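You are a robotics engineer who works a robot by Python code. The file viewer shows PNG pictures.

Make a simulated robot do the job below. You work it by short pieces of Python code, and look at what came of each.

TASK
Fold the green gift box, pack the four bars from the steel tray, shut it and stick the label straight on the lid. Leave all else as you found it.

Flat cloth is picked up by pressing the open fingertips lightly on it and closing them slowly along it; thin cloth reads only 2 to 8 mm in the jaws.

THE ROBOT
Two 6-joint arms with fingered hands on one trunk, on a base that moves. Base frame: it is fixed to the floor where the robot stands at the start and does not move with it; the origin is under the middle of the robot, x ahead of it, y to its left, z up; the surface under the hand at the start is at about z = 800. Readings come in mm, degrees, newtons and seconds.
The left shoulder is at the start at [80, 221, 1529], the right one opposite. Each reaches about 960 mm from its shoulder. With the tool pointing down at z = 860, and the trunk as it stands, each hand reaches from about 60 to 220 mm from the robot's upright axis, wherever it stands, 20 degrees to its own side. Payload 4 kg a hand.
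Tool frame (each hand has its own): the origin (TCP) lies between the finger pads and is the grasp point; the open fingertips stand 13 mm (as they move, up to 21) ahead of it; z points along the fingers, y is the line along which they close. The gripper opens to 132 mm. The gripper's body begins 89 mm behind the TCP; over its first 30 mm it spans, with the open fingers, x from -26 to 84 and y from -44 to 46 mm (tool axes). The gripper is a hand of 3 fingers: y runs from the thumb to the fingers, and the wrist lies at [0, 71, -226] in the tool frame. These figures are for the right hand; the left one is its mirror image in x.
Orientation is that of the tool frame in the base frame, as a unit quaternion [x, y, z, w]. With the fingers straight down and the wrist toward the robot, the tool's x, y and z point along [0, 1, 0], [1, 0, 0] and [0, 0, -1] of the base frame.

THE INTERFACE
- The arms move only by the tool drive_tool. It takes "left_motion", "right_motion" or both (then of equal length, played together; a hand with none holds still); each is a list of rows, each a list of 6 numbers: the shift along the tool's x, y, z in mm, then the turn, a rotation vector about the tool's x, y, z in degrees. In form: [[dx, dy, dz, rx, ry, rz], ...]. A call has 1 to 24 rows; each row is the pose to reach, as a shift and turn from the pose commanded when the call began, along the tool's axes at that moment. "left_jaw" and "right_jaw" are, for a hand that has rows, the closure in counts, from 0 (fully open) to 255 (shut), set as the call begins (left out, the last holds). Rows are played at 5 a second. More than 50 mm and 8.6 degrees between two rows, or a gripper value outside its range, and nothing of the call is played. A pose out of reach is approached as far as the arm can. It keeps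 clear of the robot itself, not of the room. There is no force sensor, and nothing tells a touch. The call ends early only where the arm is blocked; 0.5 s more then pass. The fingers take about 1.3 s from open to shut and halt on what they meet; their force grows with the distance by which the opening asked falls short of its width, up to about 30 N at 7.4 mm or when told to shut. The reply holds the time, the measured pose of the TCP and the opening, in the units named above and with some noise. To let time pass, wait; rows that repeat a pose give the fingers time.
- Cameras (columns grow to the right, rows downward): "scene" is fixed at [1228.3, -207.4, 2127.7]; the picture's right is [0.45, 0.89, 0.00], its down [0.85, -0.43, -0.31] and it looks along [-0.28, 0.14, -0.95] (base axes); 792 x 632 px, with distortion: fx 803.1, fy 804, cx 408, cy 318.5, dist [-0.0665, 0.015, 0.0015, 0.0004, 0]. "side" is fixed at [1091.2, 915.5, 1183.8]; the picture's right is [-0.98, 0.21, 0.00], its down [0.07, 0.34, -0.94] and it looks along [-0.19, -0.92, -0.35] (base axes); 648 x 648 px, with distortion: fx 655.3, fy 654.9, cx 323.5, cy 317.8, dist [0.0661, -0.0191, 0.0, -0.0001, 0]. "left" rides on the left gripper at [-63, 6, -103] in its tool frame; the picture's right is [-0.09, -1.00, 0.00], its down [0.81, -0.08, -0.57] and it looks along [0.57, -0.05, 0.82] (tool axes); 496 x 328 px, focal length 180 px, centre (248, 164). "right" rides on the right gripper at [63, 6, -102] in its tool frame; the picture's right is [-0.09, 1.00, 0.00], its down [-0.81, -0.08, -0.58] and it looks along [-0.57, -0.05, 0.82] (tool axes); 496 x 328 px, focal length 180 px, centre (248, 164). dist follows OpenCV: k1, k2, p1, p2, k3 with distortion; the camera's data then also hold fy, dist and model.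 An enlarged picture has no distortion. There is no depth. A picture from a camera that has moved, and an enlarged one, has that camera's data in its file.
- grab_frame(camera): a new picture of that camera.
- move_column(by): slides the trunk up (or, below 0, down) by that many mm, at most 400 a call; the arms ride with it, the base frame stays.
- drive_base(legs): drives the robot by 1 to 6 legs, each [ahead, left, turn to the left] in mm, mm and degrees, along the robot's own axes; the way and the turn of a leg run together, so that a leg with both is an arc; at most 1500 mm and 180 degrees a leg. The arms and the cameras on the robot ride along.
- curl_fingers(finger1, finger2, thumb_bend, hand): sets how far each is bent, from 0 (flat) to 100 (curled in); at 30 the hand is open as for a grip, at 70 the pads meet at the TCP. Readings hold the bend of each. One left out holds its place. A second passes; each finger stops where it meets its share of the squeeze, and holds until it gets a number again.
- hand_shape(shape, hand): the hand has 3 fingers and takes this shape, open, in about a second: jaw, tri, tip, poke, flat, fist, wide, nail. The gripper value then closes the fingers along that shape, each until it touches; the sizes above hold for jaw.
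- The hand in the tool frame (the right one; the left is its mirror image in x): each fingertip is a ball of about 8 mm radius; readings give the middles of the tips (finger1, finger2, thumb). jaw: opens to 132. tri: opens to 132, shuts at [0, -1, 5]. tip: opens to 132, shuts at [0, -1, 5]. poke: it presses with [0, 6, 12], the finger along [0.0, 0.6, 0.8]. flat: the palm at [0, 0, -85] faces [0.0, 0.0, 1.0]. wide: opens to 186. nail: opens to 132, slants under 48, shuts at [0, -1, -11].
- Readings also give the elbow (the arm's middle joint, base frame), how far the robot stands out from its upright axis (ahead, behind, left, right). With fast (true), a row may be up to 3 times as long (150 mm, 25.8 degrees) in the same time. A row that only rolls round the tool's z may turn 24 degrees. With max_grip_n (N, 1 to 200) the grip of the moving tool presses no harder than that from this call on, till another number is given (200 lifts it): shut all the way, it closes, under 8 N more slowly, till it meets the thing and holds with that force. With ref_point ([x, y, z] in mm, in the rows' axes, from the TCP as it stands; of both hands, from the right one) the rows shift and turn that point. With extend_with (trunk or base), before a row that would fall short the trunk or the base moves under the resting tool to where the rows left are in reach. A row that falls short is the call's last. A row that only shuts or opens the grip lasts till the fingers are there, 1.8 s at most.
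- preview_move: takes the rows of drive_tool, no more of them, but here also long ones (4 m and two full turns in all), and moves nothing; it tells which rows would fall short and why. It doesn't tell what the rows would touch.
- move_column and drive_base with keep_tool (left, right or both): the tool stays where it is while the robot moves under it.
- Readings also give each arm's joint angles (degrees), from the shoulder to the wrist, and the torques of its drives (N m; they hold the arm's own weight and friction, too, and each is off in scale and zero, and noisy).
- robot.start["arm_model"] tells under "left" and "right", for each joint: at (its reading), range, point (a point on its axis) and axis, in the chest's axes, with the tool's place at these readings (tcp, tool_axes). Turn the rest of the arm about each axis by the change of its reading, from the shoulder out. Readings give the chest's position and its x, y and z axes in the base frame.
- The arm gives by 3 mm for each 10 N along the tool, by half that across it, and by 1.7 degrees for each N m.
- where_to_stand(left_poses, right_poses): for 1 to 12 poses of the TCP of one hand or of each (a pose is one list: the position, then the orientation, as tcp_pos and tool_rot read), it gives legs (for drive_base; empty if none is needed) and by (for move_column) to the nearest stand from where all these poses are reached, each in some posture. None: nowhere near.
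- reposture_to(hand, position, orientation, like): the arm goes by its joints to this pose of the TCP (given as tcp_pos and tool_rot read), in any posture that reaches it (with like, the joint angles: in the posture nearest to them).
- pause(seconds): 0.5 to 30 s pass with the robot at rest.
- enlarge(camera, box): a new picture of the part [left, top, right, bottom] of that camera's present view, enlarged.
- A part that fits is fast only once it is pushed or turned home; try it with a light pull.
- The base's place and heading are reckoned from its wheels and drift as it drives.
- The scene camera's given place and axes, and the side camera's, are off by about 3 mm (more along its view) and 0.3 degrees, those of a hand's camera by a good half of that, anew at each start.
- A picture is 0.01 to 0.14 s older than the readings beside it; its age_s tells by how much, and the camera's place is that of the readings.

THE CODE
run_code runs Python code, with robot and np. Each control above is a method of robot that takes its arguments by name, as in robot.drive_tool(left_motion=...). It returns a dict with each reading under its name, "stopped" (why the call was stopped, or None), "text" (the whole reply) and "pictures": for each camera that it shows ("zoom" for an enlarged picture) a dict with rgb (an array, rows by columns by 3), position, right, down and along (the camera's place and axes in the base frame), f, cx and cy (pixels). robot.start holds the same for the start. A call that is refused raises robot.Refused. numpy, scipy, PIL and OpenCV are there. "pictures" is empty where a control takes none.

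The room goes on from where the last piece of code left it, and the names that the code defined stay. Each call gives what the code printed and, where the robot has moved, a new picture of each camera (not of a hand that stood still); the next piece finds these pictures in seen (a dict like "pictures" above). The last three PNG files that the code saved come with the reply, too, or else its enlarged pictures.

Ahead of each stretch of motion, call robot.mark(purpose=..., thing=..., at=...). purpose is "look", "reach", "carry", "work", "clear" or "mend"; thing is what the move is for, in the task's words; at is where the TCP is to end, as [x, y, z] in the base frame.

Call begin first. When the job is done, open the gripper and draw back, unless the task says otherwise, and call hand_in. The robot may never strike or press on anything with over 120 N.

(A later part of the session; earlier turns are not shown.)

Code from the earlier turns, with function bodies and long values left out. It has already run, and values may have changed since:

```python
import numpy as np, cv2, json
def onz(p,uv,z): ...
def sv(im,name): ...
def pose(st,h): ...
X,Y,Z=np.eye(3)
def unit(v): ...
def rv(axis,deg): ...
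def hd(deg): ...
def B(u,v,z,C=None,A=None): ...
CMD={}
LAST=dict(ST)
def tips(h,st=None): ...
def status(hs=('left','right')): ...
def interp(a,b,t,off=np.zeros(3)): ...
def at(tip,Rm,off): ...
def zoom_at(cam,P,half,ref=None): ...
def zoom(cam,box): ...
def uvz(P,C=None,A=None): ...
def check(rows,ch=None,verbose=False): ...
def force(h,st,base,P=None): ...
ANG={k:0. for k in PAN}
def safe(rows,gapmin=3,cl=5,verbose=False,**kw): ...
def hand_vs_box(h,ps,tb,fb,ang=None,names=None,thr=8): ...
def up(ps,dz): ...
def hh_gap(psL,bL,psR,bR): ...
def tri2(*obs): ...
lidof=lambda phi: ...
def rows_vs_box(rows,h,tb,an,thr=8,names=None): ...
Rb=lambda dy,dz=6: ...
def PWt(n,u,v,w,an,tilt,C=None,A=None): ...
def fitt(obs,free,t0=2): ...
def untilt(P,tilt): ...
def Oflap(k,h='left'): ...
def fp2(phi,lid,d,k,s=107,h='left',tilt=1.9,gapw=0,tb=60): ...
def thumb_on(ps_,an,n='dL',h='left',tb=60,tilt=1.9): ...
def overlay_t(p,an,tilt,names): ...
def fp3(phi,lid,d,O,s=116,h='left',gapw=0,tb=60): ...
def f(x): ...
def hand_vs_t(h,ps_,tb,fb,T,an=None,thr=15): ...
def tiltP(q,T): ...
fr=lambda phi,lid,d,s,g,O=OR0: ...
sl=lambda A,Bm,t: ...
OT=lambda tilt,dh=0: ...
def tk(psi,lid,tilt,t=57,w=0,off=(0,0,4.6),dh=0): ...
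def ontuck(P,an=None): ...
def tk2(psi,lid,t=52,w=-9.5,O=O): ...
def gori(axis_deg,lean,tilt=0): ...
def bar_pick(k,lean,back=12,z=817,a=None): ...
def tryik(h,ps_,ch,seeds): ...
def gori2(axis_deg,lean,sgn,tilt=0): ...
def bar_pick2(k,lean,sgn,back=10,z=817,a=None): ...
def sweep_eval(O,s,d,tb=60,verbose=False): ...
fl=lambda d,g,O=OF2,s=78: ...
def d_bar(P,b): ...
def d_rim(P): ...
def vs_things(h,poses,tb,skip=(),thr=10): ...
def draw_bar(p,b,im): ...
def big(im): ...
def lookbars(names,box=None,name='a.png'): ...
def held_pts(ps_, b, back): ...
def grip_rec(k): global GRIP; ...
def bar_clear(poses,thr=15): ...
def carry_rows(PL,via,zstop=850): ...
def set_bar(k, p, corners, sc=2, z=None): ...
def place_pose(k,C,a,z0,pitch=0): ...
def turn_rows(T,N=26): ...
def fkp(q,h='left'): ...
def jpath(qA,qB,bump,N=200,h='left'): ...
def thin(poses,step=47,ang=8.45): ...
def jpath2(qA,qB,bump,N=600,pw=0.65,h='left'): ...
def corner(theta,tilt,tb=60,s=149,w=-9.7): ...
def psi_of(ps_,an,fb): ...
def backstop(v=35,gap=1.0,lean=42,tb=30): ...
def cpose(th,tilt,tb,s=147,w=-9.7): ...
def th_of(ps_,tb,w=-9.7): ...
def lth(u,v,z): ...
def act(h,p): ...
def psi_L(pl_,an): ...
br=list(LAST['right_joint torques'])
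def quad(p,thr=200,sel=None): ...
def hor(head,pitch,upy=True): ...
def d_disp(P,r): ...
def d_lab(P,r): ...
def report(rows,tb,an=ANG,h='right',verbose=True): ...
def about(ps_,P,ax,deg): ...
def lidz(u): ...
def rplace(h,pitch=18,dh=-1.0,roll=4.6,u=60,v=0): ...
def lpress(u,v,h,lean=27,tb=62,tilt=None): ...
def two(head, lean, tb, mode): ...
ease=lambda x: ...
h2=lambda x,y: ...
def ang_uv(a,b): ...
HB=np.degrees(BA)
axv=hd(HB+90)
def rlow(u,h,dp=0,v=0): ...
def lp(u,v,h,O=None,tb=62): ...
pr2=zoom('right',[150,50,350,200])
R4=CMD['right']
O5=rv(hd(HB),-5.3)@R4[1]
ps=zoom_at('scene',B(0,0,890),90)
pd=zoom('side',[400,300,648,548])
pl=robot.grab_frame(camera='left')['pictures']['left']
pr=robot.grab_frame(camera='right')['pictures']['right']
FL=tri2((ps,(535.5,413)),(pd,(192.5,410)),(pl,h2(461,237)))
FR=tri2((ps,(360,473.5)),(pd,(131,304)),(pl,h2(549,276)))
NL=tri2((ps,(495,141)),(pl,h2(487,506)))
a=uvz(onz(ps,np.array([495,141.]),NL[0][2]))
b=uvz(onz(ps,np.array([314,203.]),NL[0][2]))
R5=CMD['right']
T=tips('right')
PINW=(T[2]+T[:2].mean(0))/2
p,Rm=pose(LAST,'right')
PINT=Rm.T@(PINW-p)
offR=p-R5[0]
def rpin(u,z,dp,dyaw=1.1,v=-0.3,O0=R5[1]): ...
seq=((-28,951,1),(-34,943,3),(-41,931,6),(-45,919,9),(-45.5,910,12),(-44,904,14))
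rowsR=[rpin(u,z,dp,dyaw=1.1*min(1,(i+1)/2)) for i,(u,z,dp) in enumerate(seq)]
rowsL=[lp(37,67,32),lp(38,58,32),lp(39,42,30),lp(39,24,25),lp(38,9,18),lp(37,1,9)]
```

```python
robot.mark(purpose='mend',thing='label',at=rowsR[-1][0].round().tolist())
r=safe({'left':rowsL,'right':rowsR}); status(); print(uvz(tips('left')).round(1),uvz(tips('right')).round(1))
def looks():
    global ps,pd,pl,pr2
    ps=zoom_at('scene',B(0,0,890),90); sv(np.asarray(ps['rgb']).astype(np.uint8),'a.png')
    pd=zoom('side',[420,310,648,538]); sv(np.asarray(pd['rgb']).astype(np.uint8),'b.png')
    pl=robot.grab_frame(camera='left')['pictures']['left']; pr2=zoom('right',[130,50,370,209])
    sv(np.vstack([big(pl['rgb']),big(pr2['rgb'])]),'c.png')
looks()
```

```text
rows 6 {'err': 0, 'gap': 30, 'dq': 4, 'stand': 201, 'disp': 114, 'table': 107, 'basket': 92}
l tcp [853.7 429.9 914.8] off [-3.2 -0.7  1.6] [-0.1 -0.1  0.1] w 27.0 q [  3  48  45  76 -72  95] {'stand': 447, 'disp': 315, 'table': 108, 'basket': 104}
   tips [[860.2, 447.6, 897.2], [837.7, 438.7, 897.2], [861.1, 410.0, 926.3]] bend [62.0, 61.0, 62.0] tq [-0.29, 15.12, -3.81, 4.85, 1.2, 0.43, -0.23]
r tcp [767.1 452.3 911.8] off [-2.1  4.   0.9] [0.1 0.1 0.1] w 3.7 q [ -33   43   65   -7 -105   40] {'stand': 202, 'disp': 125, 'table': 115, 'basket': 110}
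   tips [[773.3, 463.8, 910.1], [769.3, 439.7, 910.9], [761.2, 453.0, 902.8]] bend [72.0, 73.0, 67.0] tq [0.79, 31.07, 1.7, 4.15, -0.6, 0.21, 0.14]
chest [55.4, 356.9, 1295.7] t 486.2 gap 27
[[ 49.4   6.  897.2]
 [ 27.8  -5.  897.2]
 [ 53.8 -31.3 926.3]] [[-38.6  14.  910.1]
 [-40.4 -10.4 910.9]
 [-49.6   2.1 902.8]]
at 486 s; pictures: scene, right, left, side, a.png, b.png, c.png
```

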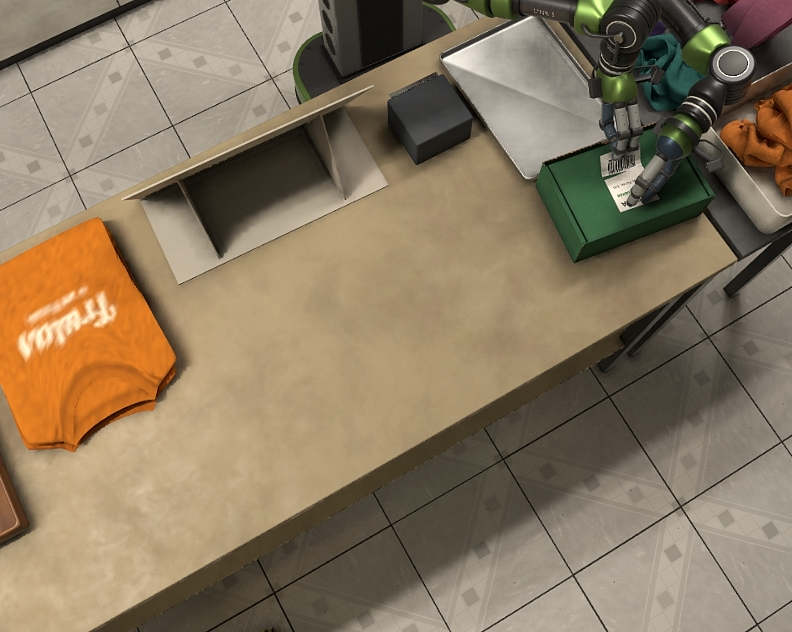

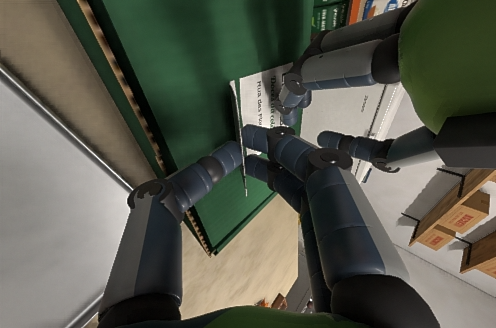

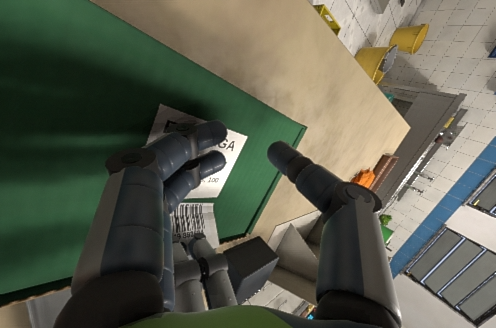

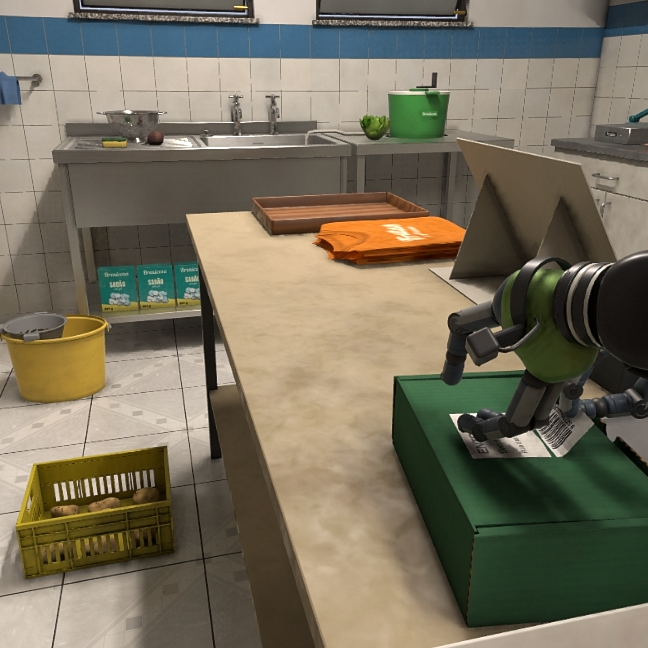

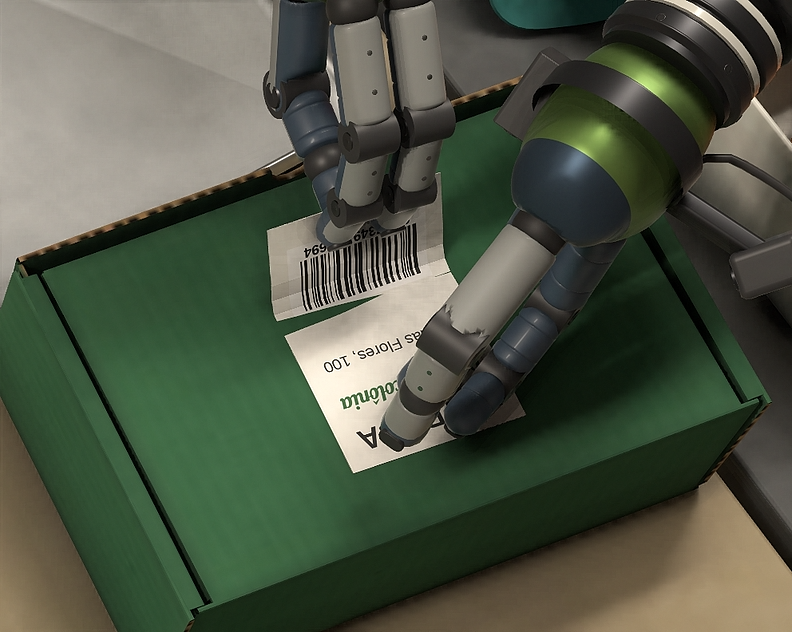

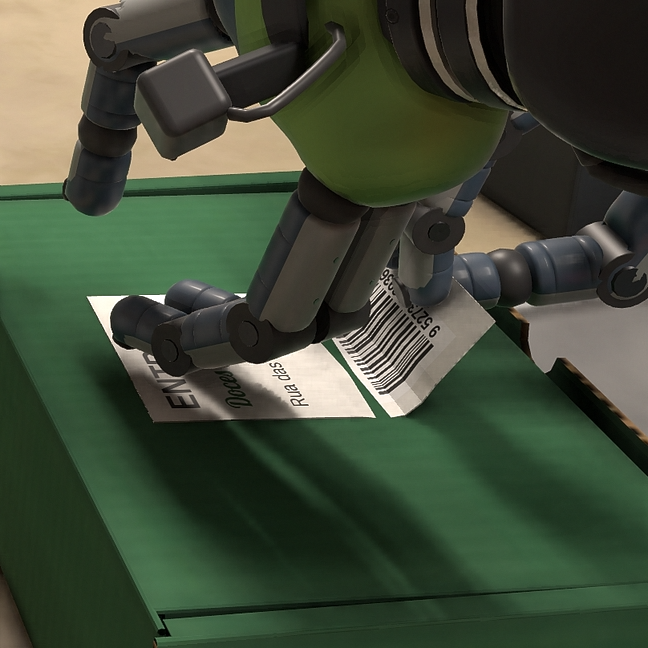

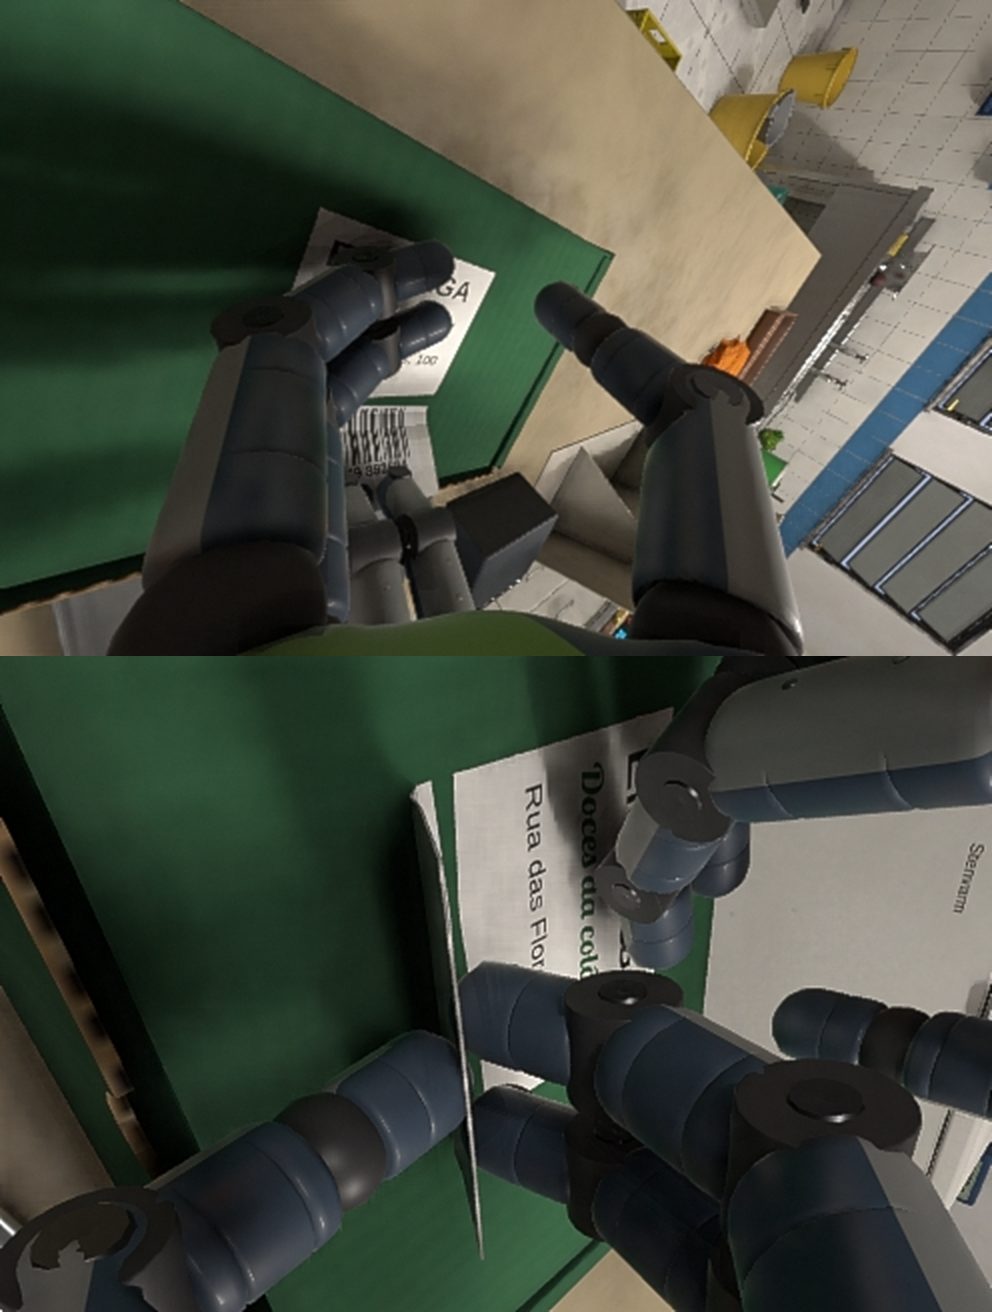

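```python
a=uvz(onz(ps,np.array([525,414.]),881.3)); b=uvz(onz(ps,np.array([353,472.5]),881.3)); h1=ang_uv(a,b); print(a,b,'heading',h1)
c_=uvz(onz(ps,np.array([286,335.5]),880)); print(c_,'side heading',np.degrees(np.arctan2(b[1]-c_[1],b[0]-c_[0])))
a=uvz(onz(pl,h2(320,208),881.3)); b=uvz(onz(pl,h2(495,273),881.3)); hL=ang_uv(a,b); print(a,b,'heading',hL)
a=uvz(onz(pl,h2(182,1),881.3)); b=uvz(onz(pl,h2(604,250),881.3)); print('hinge',a,b,ang_uv(a,b))
a=uvz(onz(pd,np.array([153.5,422]),881.3)); b=uvz(onz(pd,np.array([87,296.]),881.3)); print(a,b,'heading',ang_uv(a,b))
a=uvz(onz(pd,np.array([157,611]),881.3)); b=uvz(onz(pd,np.array([0,270.]),881.3)); print('hinge',a,b,'heading',ang_uv(a,b))
print(force('right',LAST,br)[0])
```

```text
[ 52.   34.6 881.3] [ 49.9 -41.1 881.3] heading -1.635218459299957
[-15.5 -38.5 880. ] side heading -2.2514848397240774
[ 50.4  36.6 881.3] [ 48.2 -38.9 881.3] heading -1.6633298384615733
hinge [ 79.9  71.  881.3] [  79.8 -111.   881.3] -0.03530897874104623
[ 52.2  32.1 881.3] [ 49.5 -44.3 881.3] heading -1.9909501005572492
hinge [ 79.3 116.  881.3] [ 73.8 -65.3 881.3] heading -1.7268113093775872
[-2.4 -1.   5.2]
at 486 s; pictures: none, as the robot has not moved
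```

```python
R6=CMD['right']; pin=R6[0]+R6[1]@PINT
Rc=about(R6,pin,Z,1.8); Rc=(Rc[0]+[0,0,1.0],Rc[1])
rowsR=[interp(R6,Rc,t,np.zeros(3)) for t in (.5,1)]; rowsL=[lp(32,1,8),lp(29,0,7)]
robot.mark(purpose='mend',thing='label',at=Rc[0].round().tolist())
r=safe({'left':rowsL,'right':rowsR}); status(); print(uvz(tips('left')).round(1),uvz(tips('right')).round(1))
looks()
```

```text
rows 2 {'err': 0, 'gap': 24, 'dq': 1, 'stand': 199, 'disp': 123, 'table': 105, 'basket': 101}
l tcp [846.1 431.3 913.6] off [-2.8  0.9  2.6] [-0.1 -0.1  0.1] w 27.0 q [  3  46  49  76 -73  96] {'stand': 443, 'disp': 309, 'table': 106, 'basket': 103}
   tips [[852.6, 449.0, 896.0], [830.1, 440.1, 896.0], [853.5, 411.4, 925.1]] bend [62.0, 61.0, 62.0] tq [-0.18, 13.9, -3.56, 5.55, 1.19, 0.31, -0.17]
r tcp [767.9 451.3 911.9] off [-1.3  3.  -0. ] [0.1 0.1 0.2] w 3.8 q [ -33   43   66   -7 -105   38] {'stand': 200, 'disp': 123, 'table': 118, 'basket': 114}
   tips [[773.8, 463.0, 910.2], [770.5, 438.8, 911.0], [762.0, 451.8, 902.9]] bend [72.0, 73.0, 67.0] tq [0.66, 29.63, 1.54, 4.11, -0.51, 0.03, 0.12]
chest [55.2, 357.0, 1295.7] t 487.0 gap 20
[[ 41.7   6.7 896. ]
 [ 20.1  -4.3 896. ]
 [ 46.1 -30.7 925.1]] [[-38.1  13.3 910.2]
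 [-39.1 -11.2 911. ]
 [-48.8   1.  902.9]]
at 487 s; pictures: scene, left, side, a.png, b.png, c.png
```

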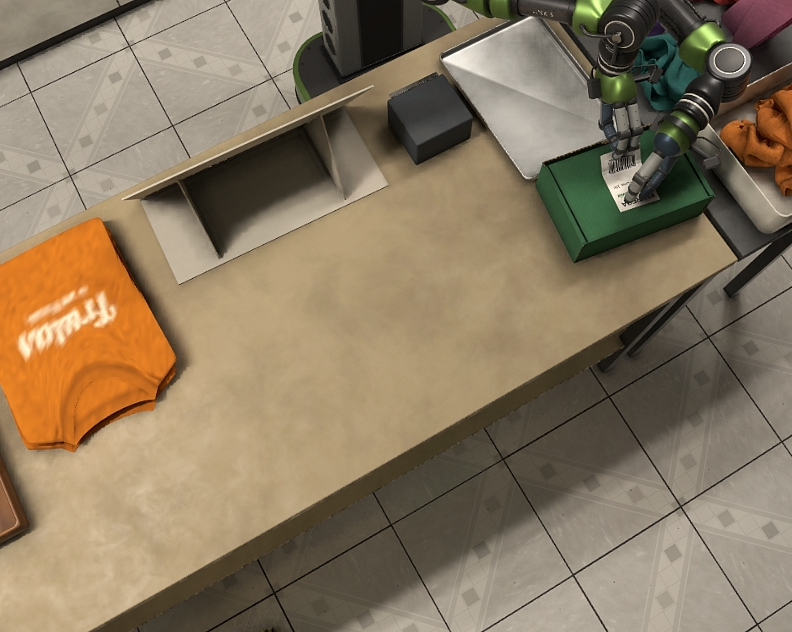

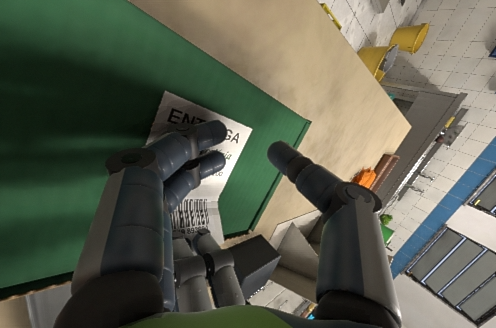

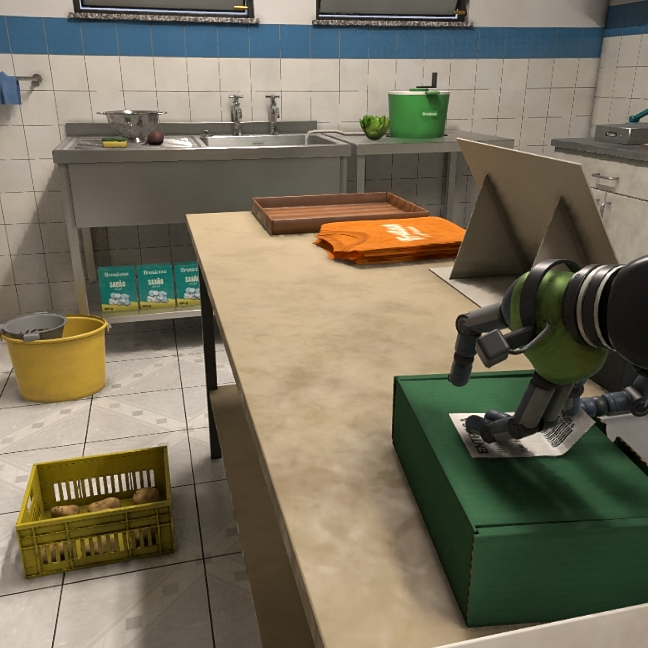

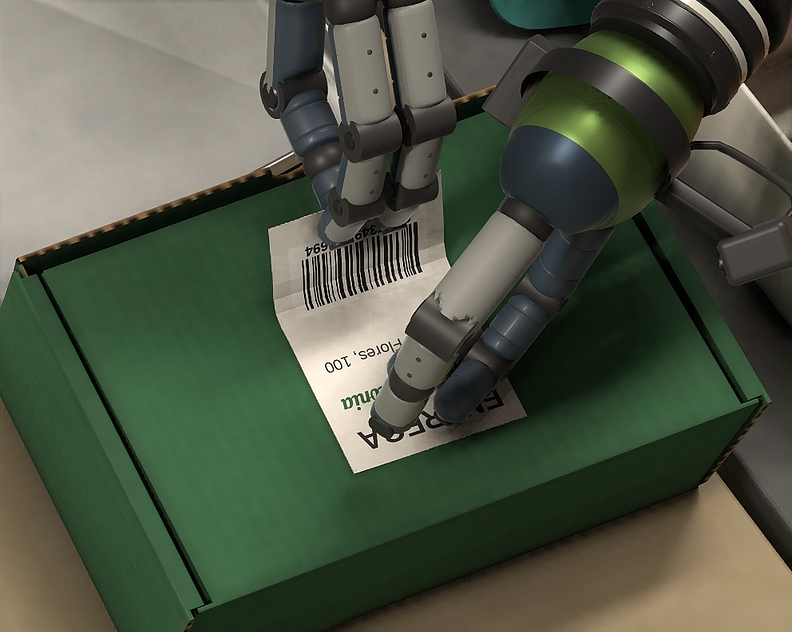

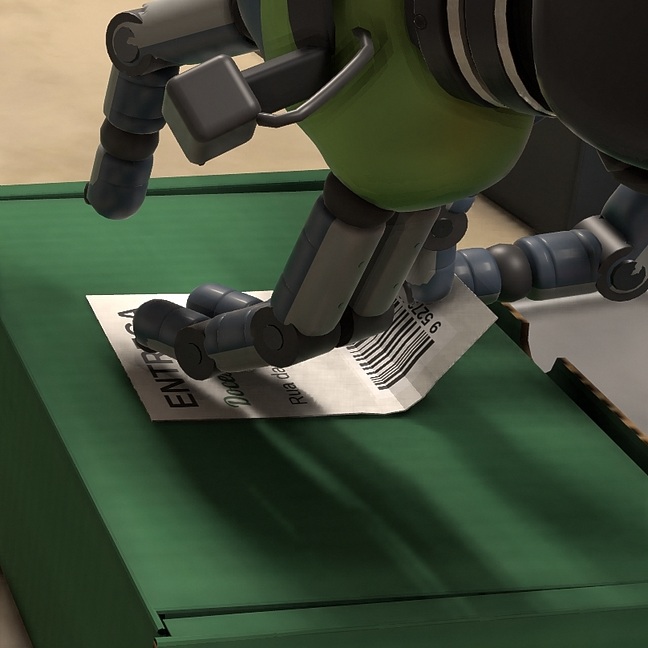

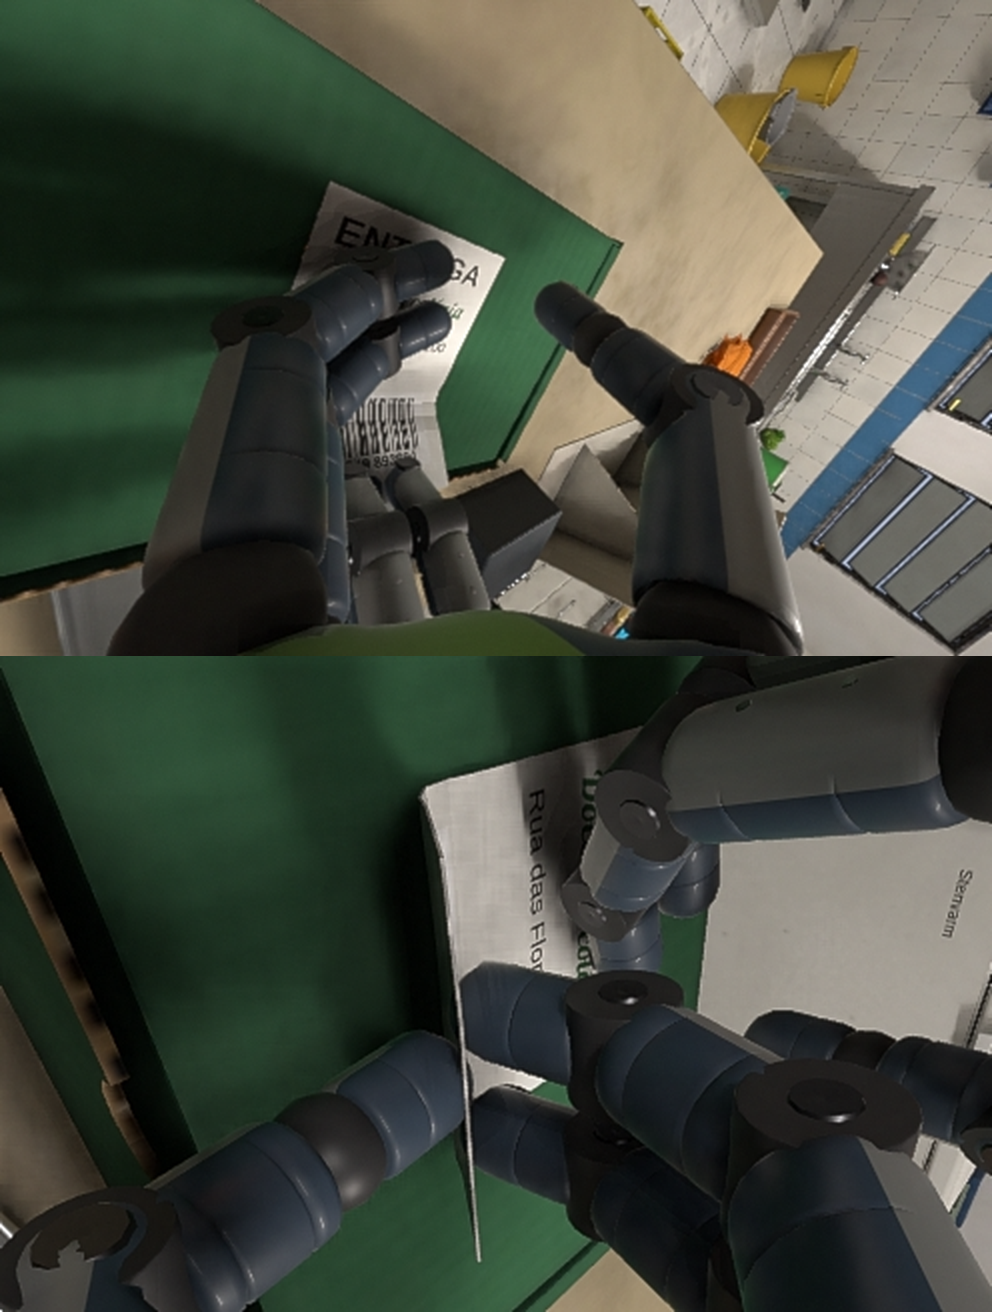

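```python
from scipy.ndimage import map_coordinates
def edge_line(p,a,b,z,n=25,wd=5,lo=.08,hi=.92):
    im=np.asarray(p['rgb']).astype(float)[...,0]; a=np.array(a,float); b=np.array(b,float); d=unit(b-a); nn=np.array([-d[1],d[0]]); pts=[]
    for t in np.linspace(lo,hi,n):
        k=np.arange(-wd,wd+.01,.25); q=a+(b-a)*t+k[:,None]*nn; g=map_coordinates(im,[q[:,1],q[:,0]],order=1); m=(g[:4].mean()+g[-4:].mean())/2
        if abs(g[:4].mean()-g[-4:].mean())<25: continue
        j=np.where((g[:-1]-m)*(g[1:]-m)<=0)[0]; j=j[np.argmin(np.abs(k[j]))]; pts.append(uvz(onz(p,q[j]+nn*.25*(m-g[j])/(g[j+1]-g[j]+1e-9),z))[:2])
    pts=np.array(pts); c=pts.mean(0); w=np.linalg.svd(pts-c)[2][0]; an=(np.degrees(np.arctan2(w[1],w[0]))+45)%90-45
    return c.round(1),round(an,2),len(pts)
print('far',edge_line(ps,(354.5,473),(527,416),881.3)); print('right side',edge_line(ps,(280,322),(354.5,473),880.5))
print('L cam far',edge_line(pl,h2(331,181),h2(505,258),881.3,wd=3))
print(force('right',LAST,br)[0])
```

```text
far (array([51.6, -2.9]), np.float64(-1.88), 25)
right side (array([ 14.4, -39.8]), np.float64(-1.45), 25)
L cam far (array([51.5,  3.4]), np.float64(-2.0), 25)
[-3.  -1.1  4.6]
at 487 s; pictures: none, as the robot has not moved
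```

```python
R7=CMD['right']; rowsR=[up(R7,2),(R7[0]+hd(HB)*0.7+[0,0,4.5],R7[1])]
robot.mark(purpose='mend',thing='label',at=rowsR[-1][0].round().tolist())
r=safe({'right':rowsR}); status(('right',)); print(uvz(tips('right')).round(1),force('right',LAST,br)[0])
looks()
print('far',edge_line(ps,(355,473),(527,416),881.3,wd=8))
```

```text
rows 2 {'err': 0, 'gap': 19, 'dq': 0, 'stand': 199, 'disp': 124, 'table': 119, 'basket': 116}
r tcp [768.1 450.6 916.4] off [-1.8  2.4 -0. ] [0.1 0.1 0.2] w 3.8 q [ -33   43   66   -7 -106   37] {'stand': 200, 'disp': 124, 'table': 121, 'basket': 117}
   tips [[774.0, 462.3, 914.7], [770.7, 438.1, 915.5], [762.2, 451.1, 907.4]] bend [72.0, 73.0, 67.0] tq [1.12, 29.26, 1.81, 4.51, -0.8, -0.1, 0.25]
chest [55.3, 357.2, 1295.7] t 487.7 gap 
[[-37.8  12.6 914.7]
 [-38.8 -11.9 915.5]
 [-48.5   0.3 907.4]] [-3.3 -2.4  5.4]
far (array([51.6, -4.6]), np.float64(-1.79), 22)
at 488 s; pictures: scene, right, side, a.png, b.png, c.png
```

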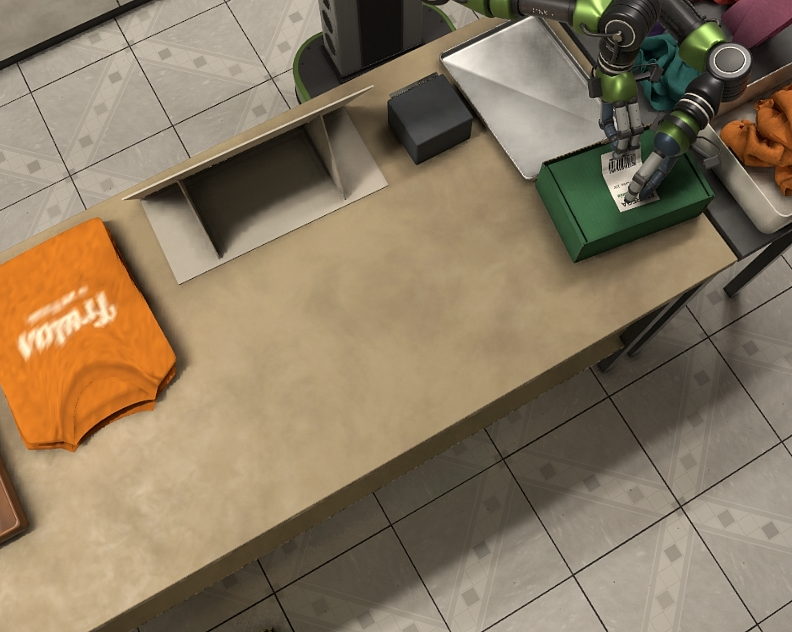

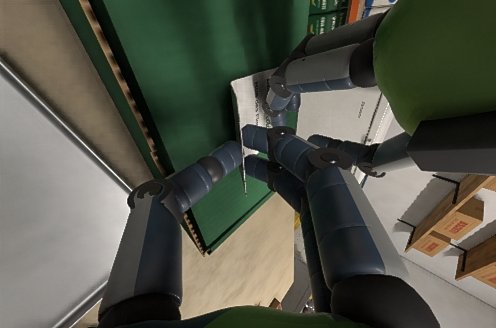

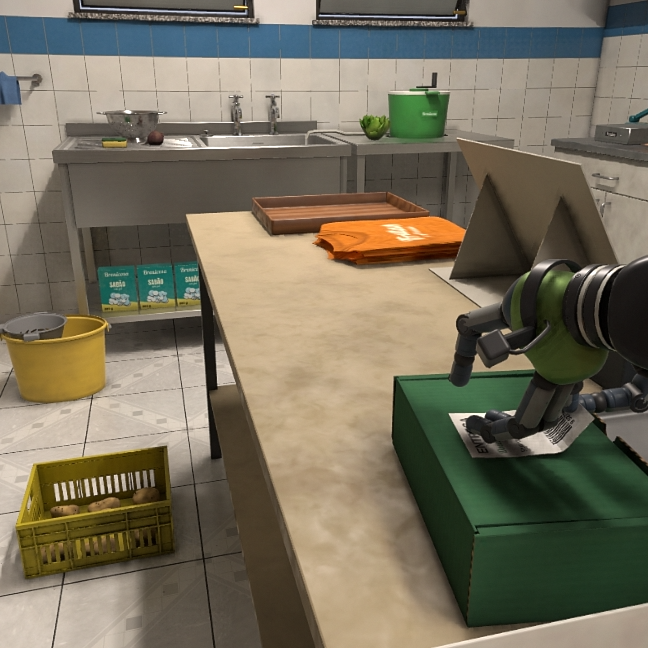

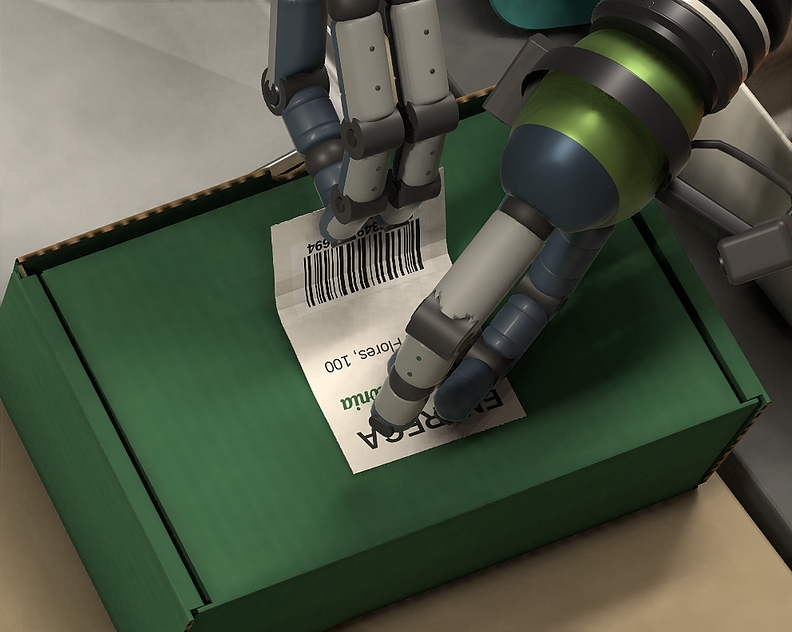

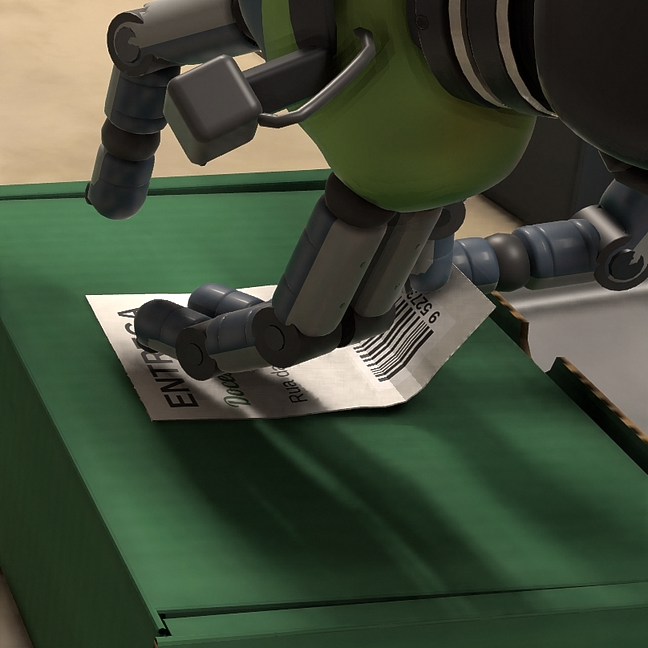

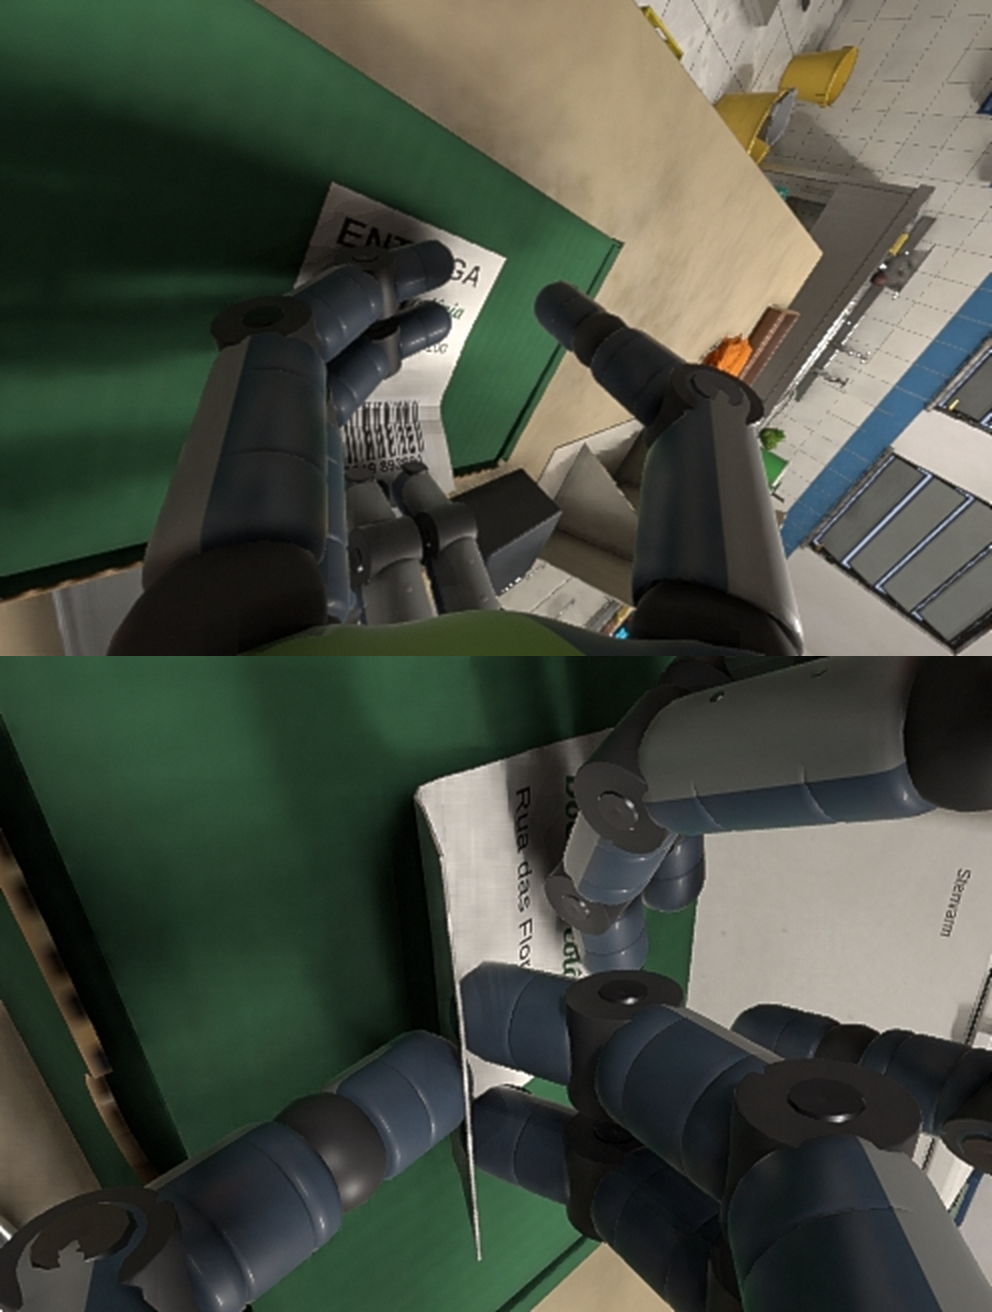

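```python
R8=CMD['right']; pin=R8[0]+R8[1]@PINT
Rc=about(R8,pin,Z,1.8)
rowsR=[interp(R8,Rc,t,np.zeros(3)) for t in (.5,1)]
robot.mark(purpose='mend',thing='label',at=Rc[0].round().tolist())
r=safe({'right':rowsR}); status(('right',)); print(uvz(tips('right')).round(1))
looks()
print('far',edge_line(ps,(358,473),(529,414),881.3,wd=8)); print('L cam far',edge_line(pl,h2(331,181),h2(505,258),881.3,wd=4))
```

```text
rows 2 {'err': 0, 'gap': 19, 'dq': 1, 'stand': 198, 'disp': 122, 'table': 121, 'basket': 119}
r tcp [767.6 450.4 916.2] off [-2.3  2.1 -0.2] [-0.   0.3  0.6] w 3.9 q [ -32   43   67   -6 -106   35] {'stand': 198, 'disp': 122, 'table': 121, 'basket': 118}
   tips [[773.0, 462.4, 914.4], [770.7, 438.0, 915.4], [761.6, 450.7, 907.2]] bend [72.0, 73.0, 67.0] tq [1.81, 29.21, 1.67, 4.42, -0.68, -0.15, 0.19]
chest [55.3, 357.1, 1295.7] t 488.5 gap 
[[-38.8  12.5 914.4]
 [-38.8 -12.  915.4]
 [-49.   -0.2 907.2]]
far (array([51.6, -2.5]), np.float64(-1.7), 23)
L cam far (array([51.4,  3.6]), np.float64(-1.88), 25)
at 489 s; pictures: scene, side, a.png, b.png, c.png
```

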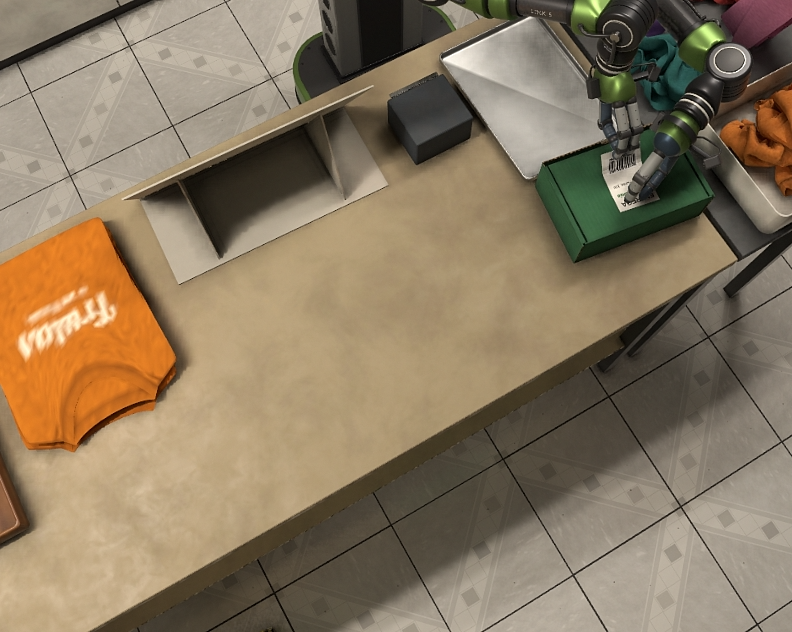

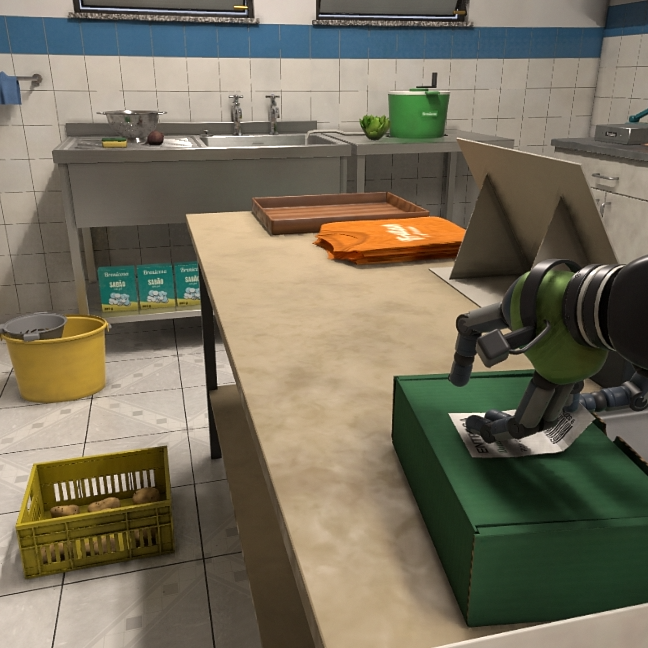

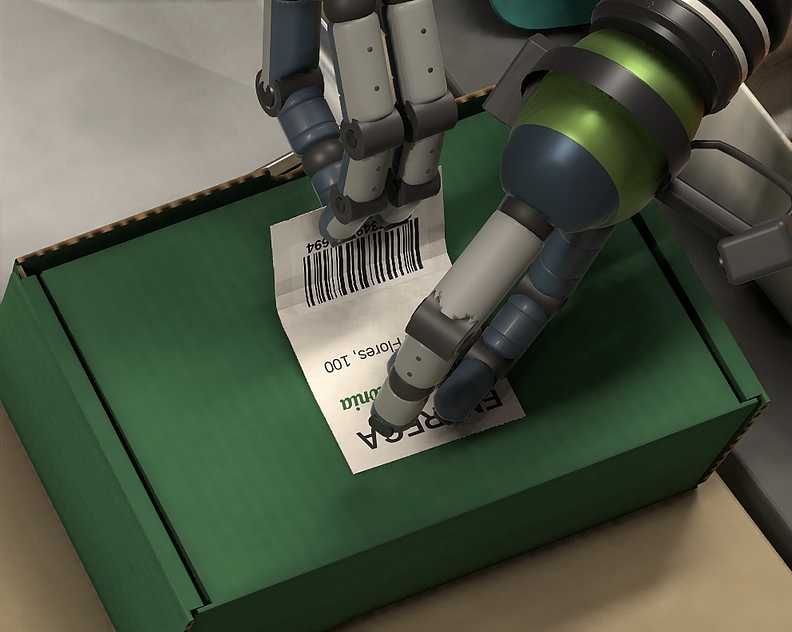

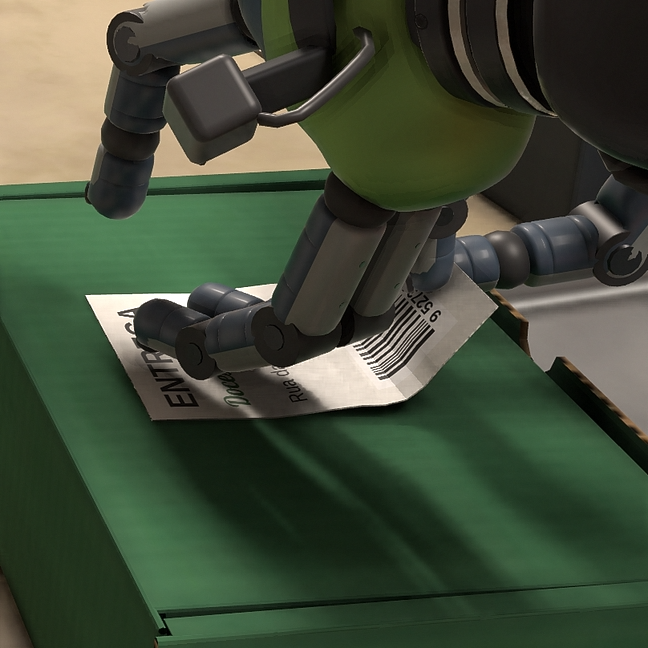

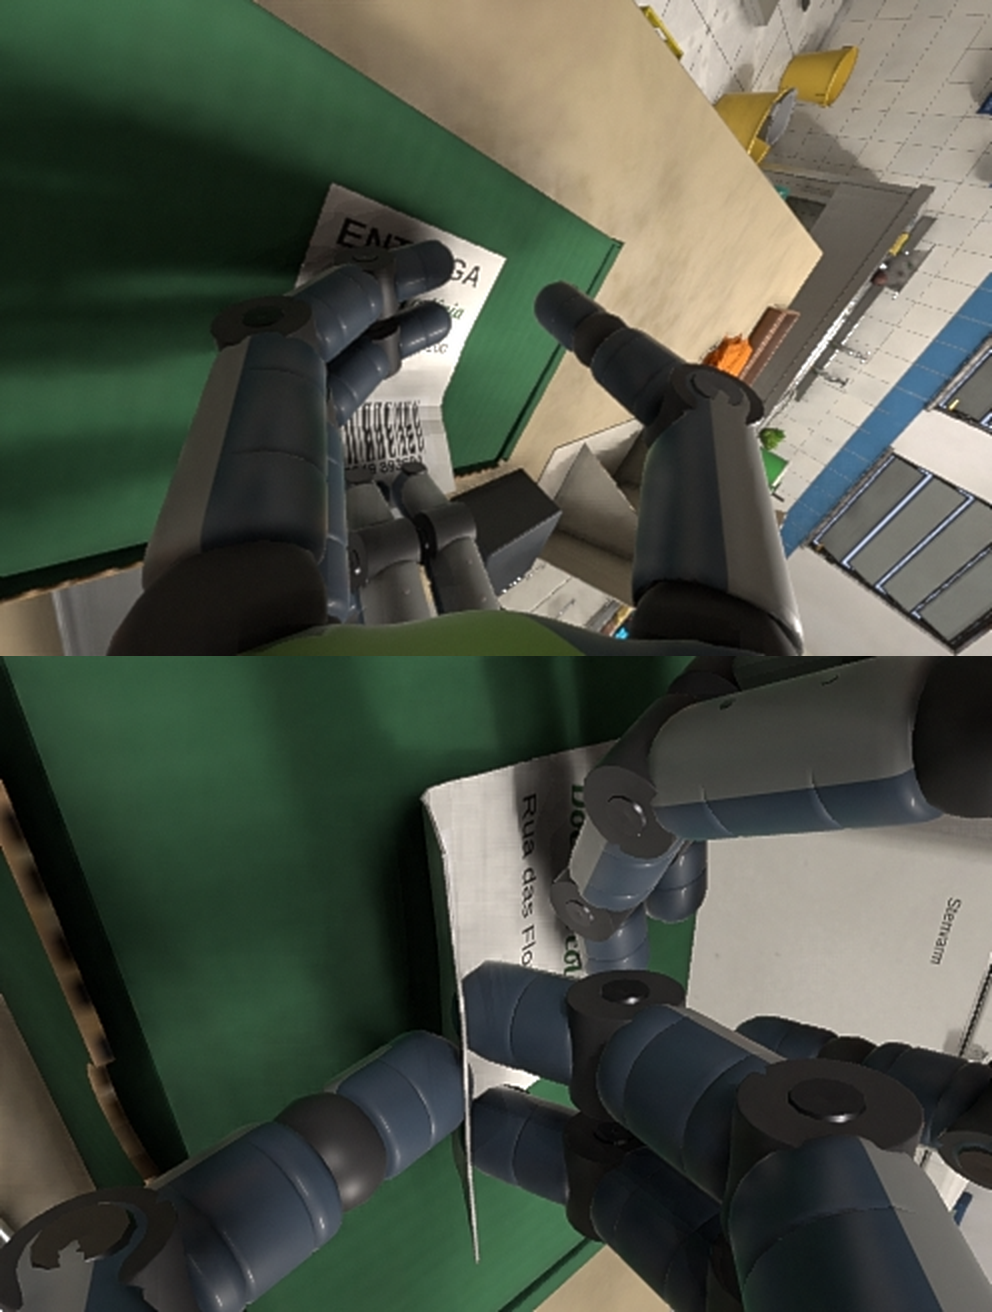

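```python
R9=(R6[0]+[0,0,0.8],R6[1])
LOf=np.array([3.2,-0.5,-2.5])
rowsR=[interp(CMD['right'],R9,t,np.zeros(3)) for t in (.4,.8,1,1,1,1,1)]
rowsL=[lp(24,-1,7),lp(20,-2,6),lp(18,-2,3),lp(18,-2,-1),lp(18,-2,-4),lp(18,-2,-7),lp(18,-2,-9)]
print([hh_gap(act('left',a),(62,62),(b[0]+offR,b[1]),(67,72)) for a,b in zip(rowsL,rowsR)])
bl=list(LAST['left_joint torques'])
robot.mark(purpose='work',thing='label',at=rowsL[-1][0].round().tolist())
r=safe({'left':rowsL,'right':rowsR}); status(); print(uvz(tips('left')).round(1),uvz(tips('right')).round(1),force('left',LAST,bl,tips('left')[:2].mean(0))[0])
looks()
```

```text
[12, 9, 7, 4, 2, 0, 0]
rows 7 {'err': 0, 'gap': 8, 'dq': 1, 'stand': 199, 'disp': 124, 'table': 89, 'basket': 86}
l tcp [831.2 428.7 903.6] off [-4.4 -0.7  8.4] [ 0.2 -0.1  0.1] w 26.4 q [  3  42  54  75 -73  98] {'stand': 436, 'disp': 296, 'table': 96, 'basket': 93}
   tips [[838.5, 444.3, 889.6], [816.5, 435.6, 888.2], [838.6, 408.8, 915.1]] bend [64.0, 64.0, 62.0] tq [-1.0, 9.75, -4.08, 3.4, -0.39, 0.57, -0.35]
r tcp [767.3 450.6 911.2] off [-1.9  2.3 -0.5] [0.  0.3 0.4] w 2.2 q [ -33   44   64   -7 -105   39] {'stand': 203, 'disp': 126, 'table': 116, 'basket': 110}
   tips [[773.5, 462.2, 909.4], [769.5, 438.0, 910.4], [760.9, 450.9, 900.3]] bend [72.0, 73.0, 67.0] tq [0.4, 32.17, 1.48, 4.5, -0.41, 0.11, 0.12]
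chest [52.9, 357.9, 1295.1] t 490.5 gap 7
[[ 28.1   0.6 889.6]
 [  7.  -10.  888.2]
 [ 31.5 -34.7 915.1]] [[-38.3  12.4 909.4]
 [-39.9 -12.  910.4]
 [-49.7   0.  900.3]] [ 2.5 -0.8 -8.5]
at 490 s; pictures: scene, right, left, side, a.png, b.png, c.png
```

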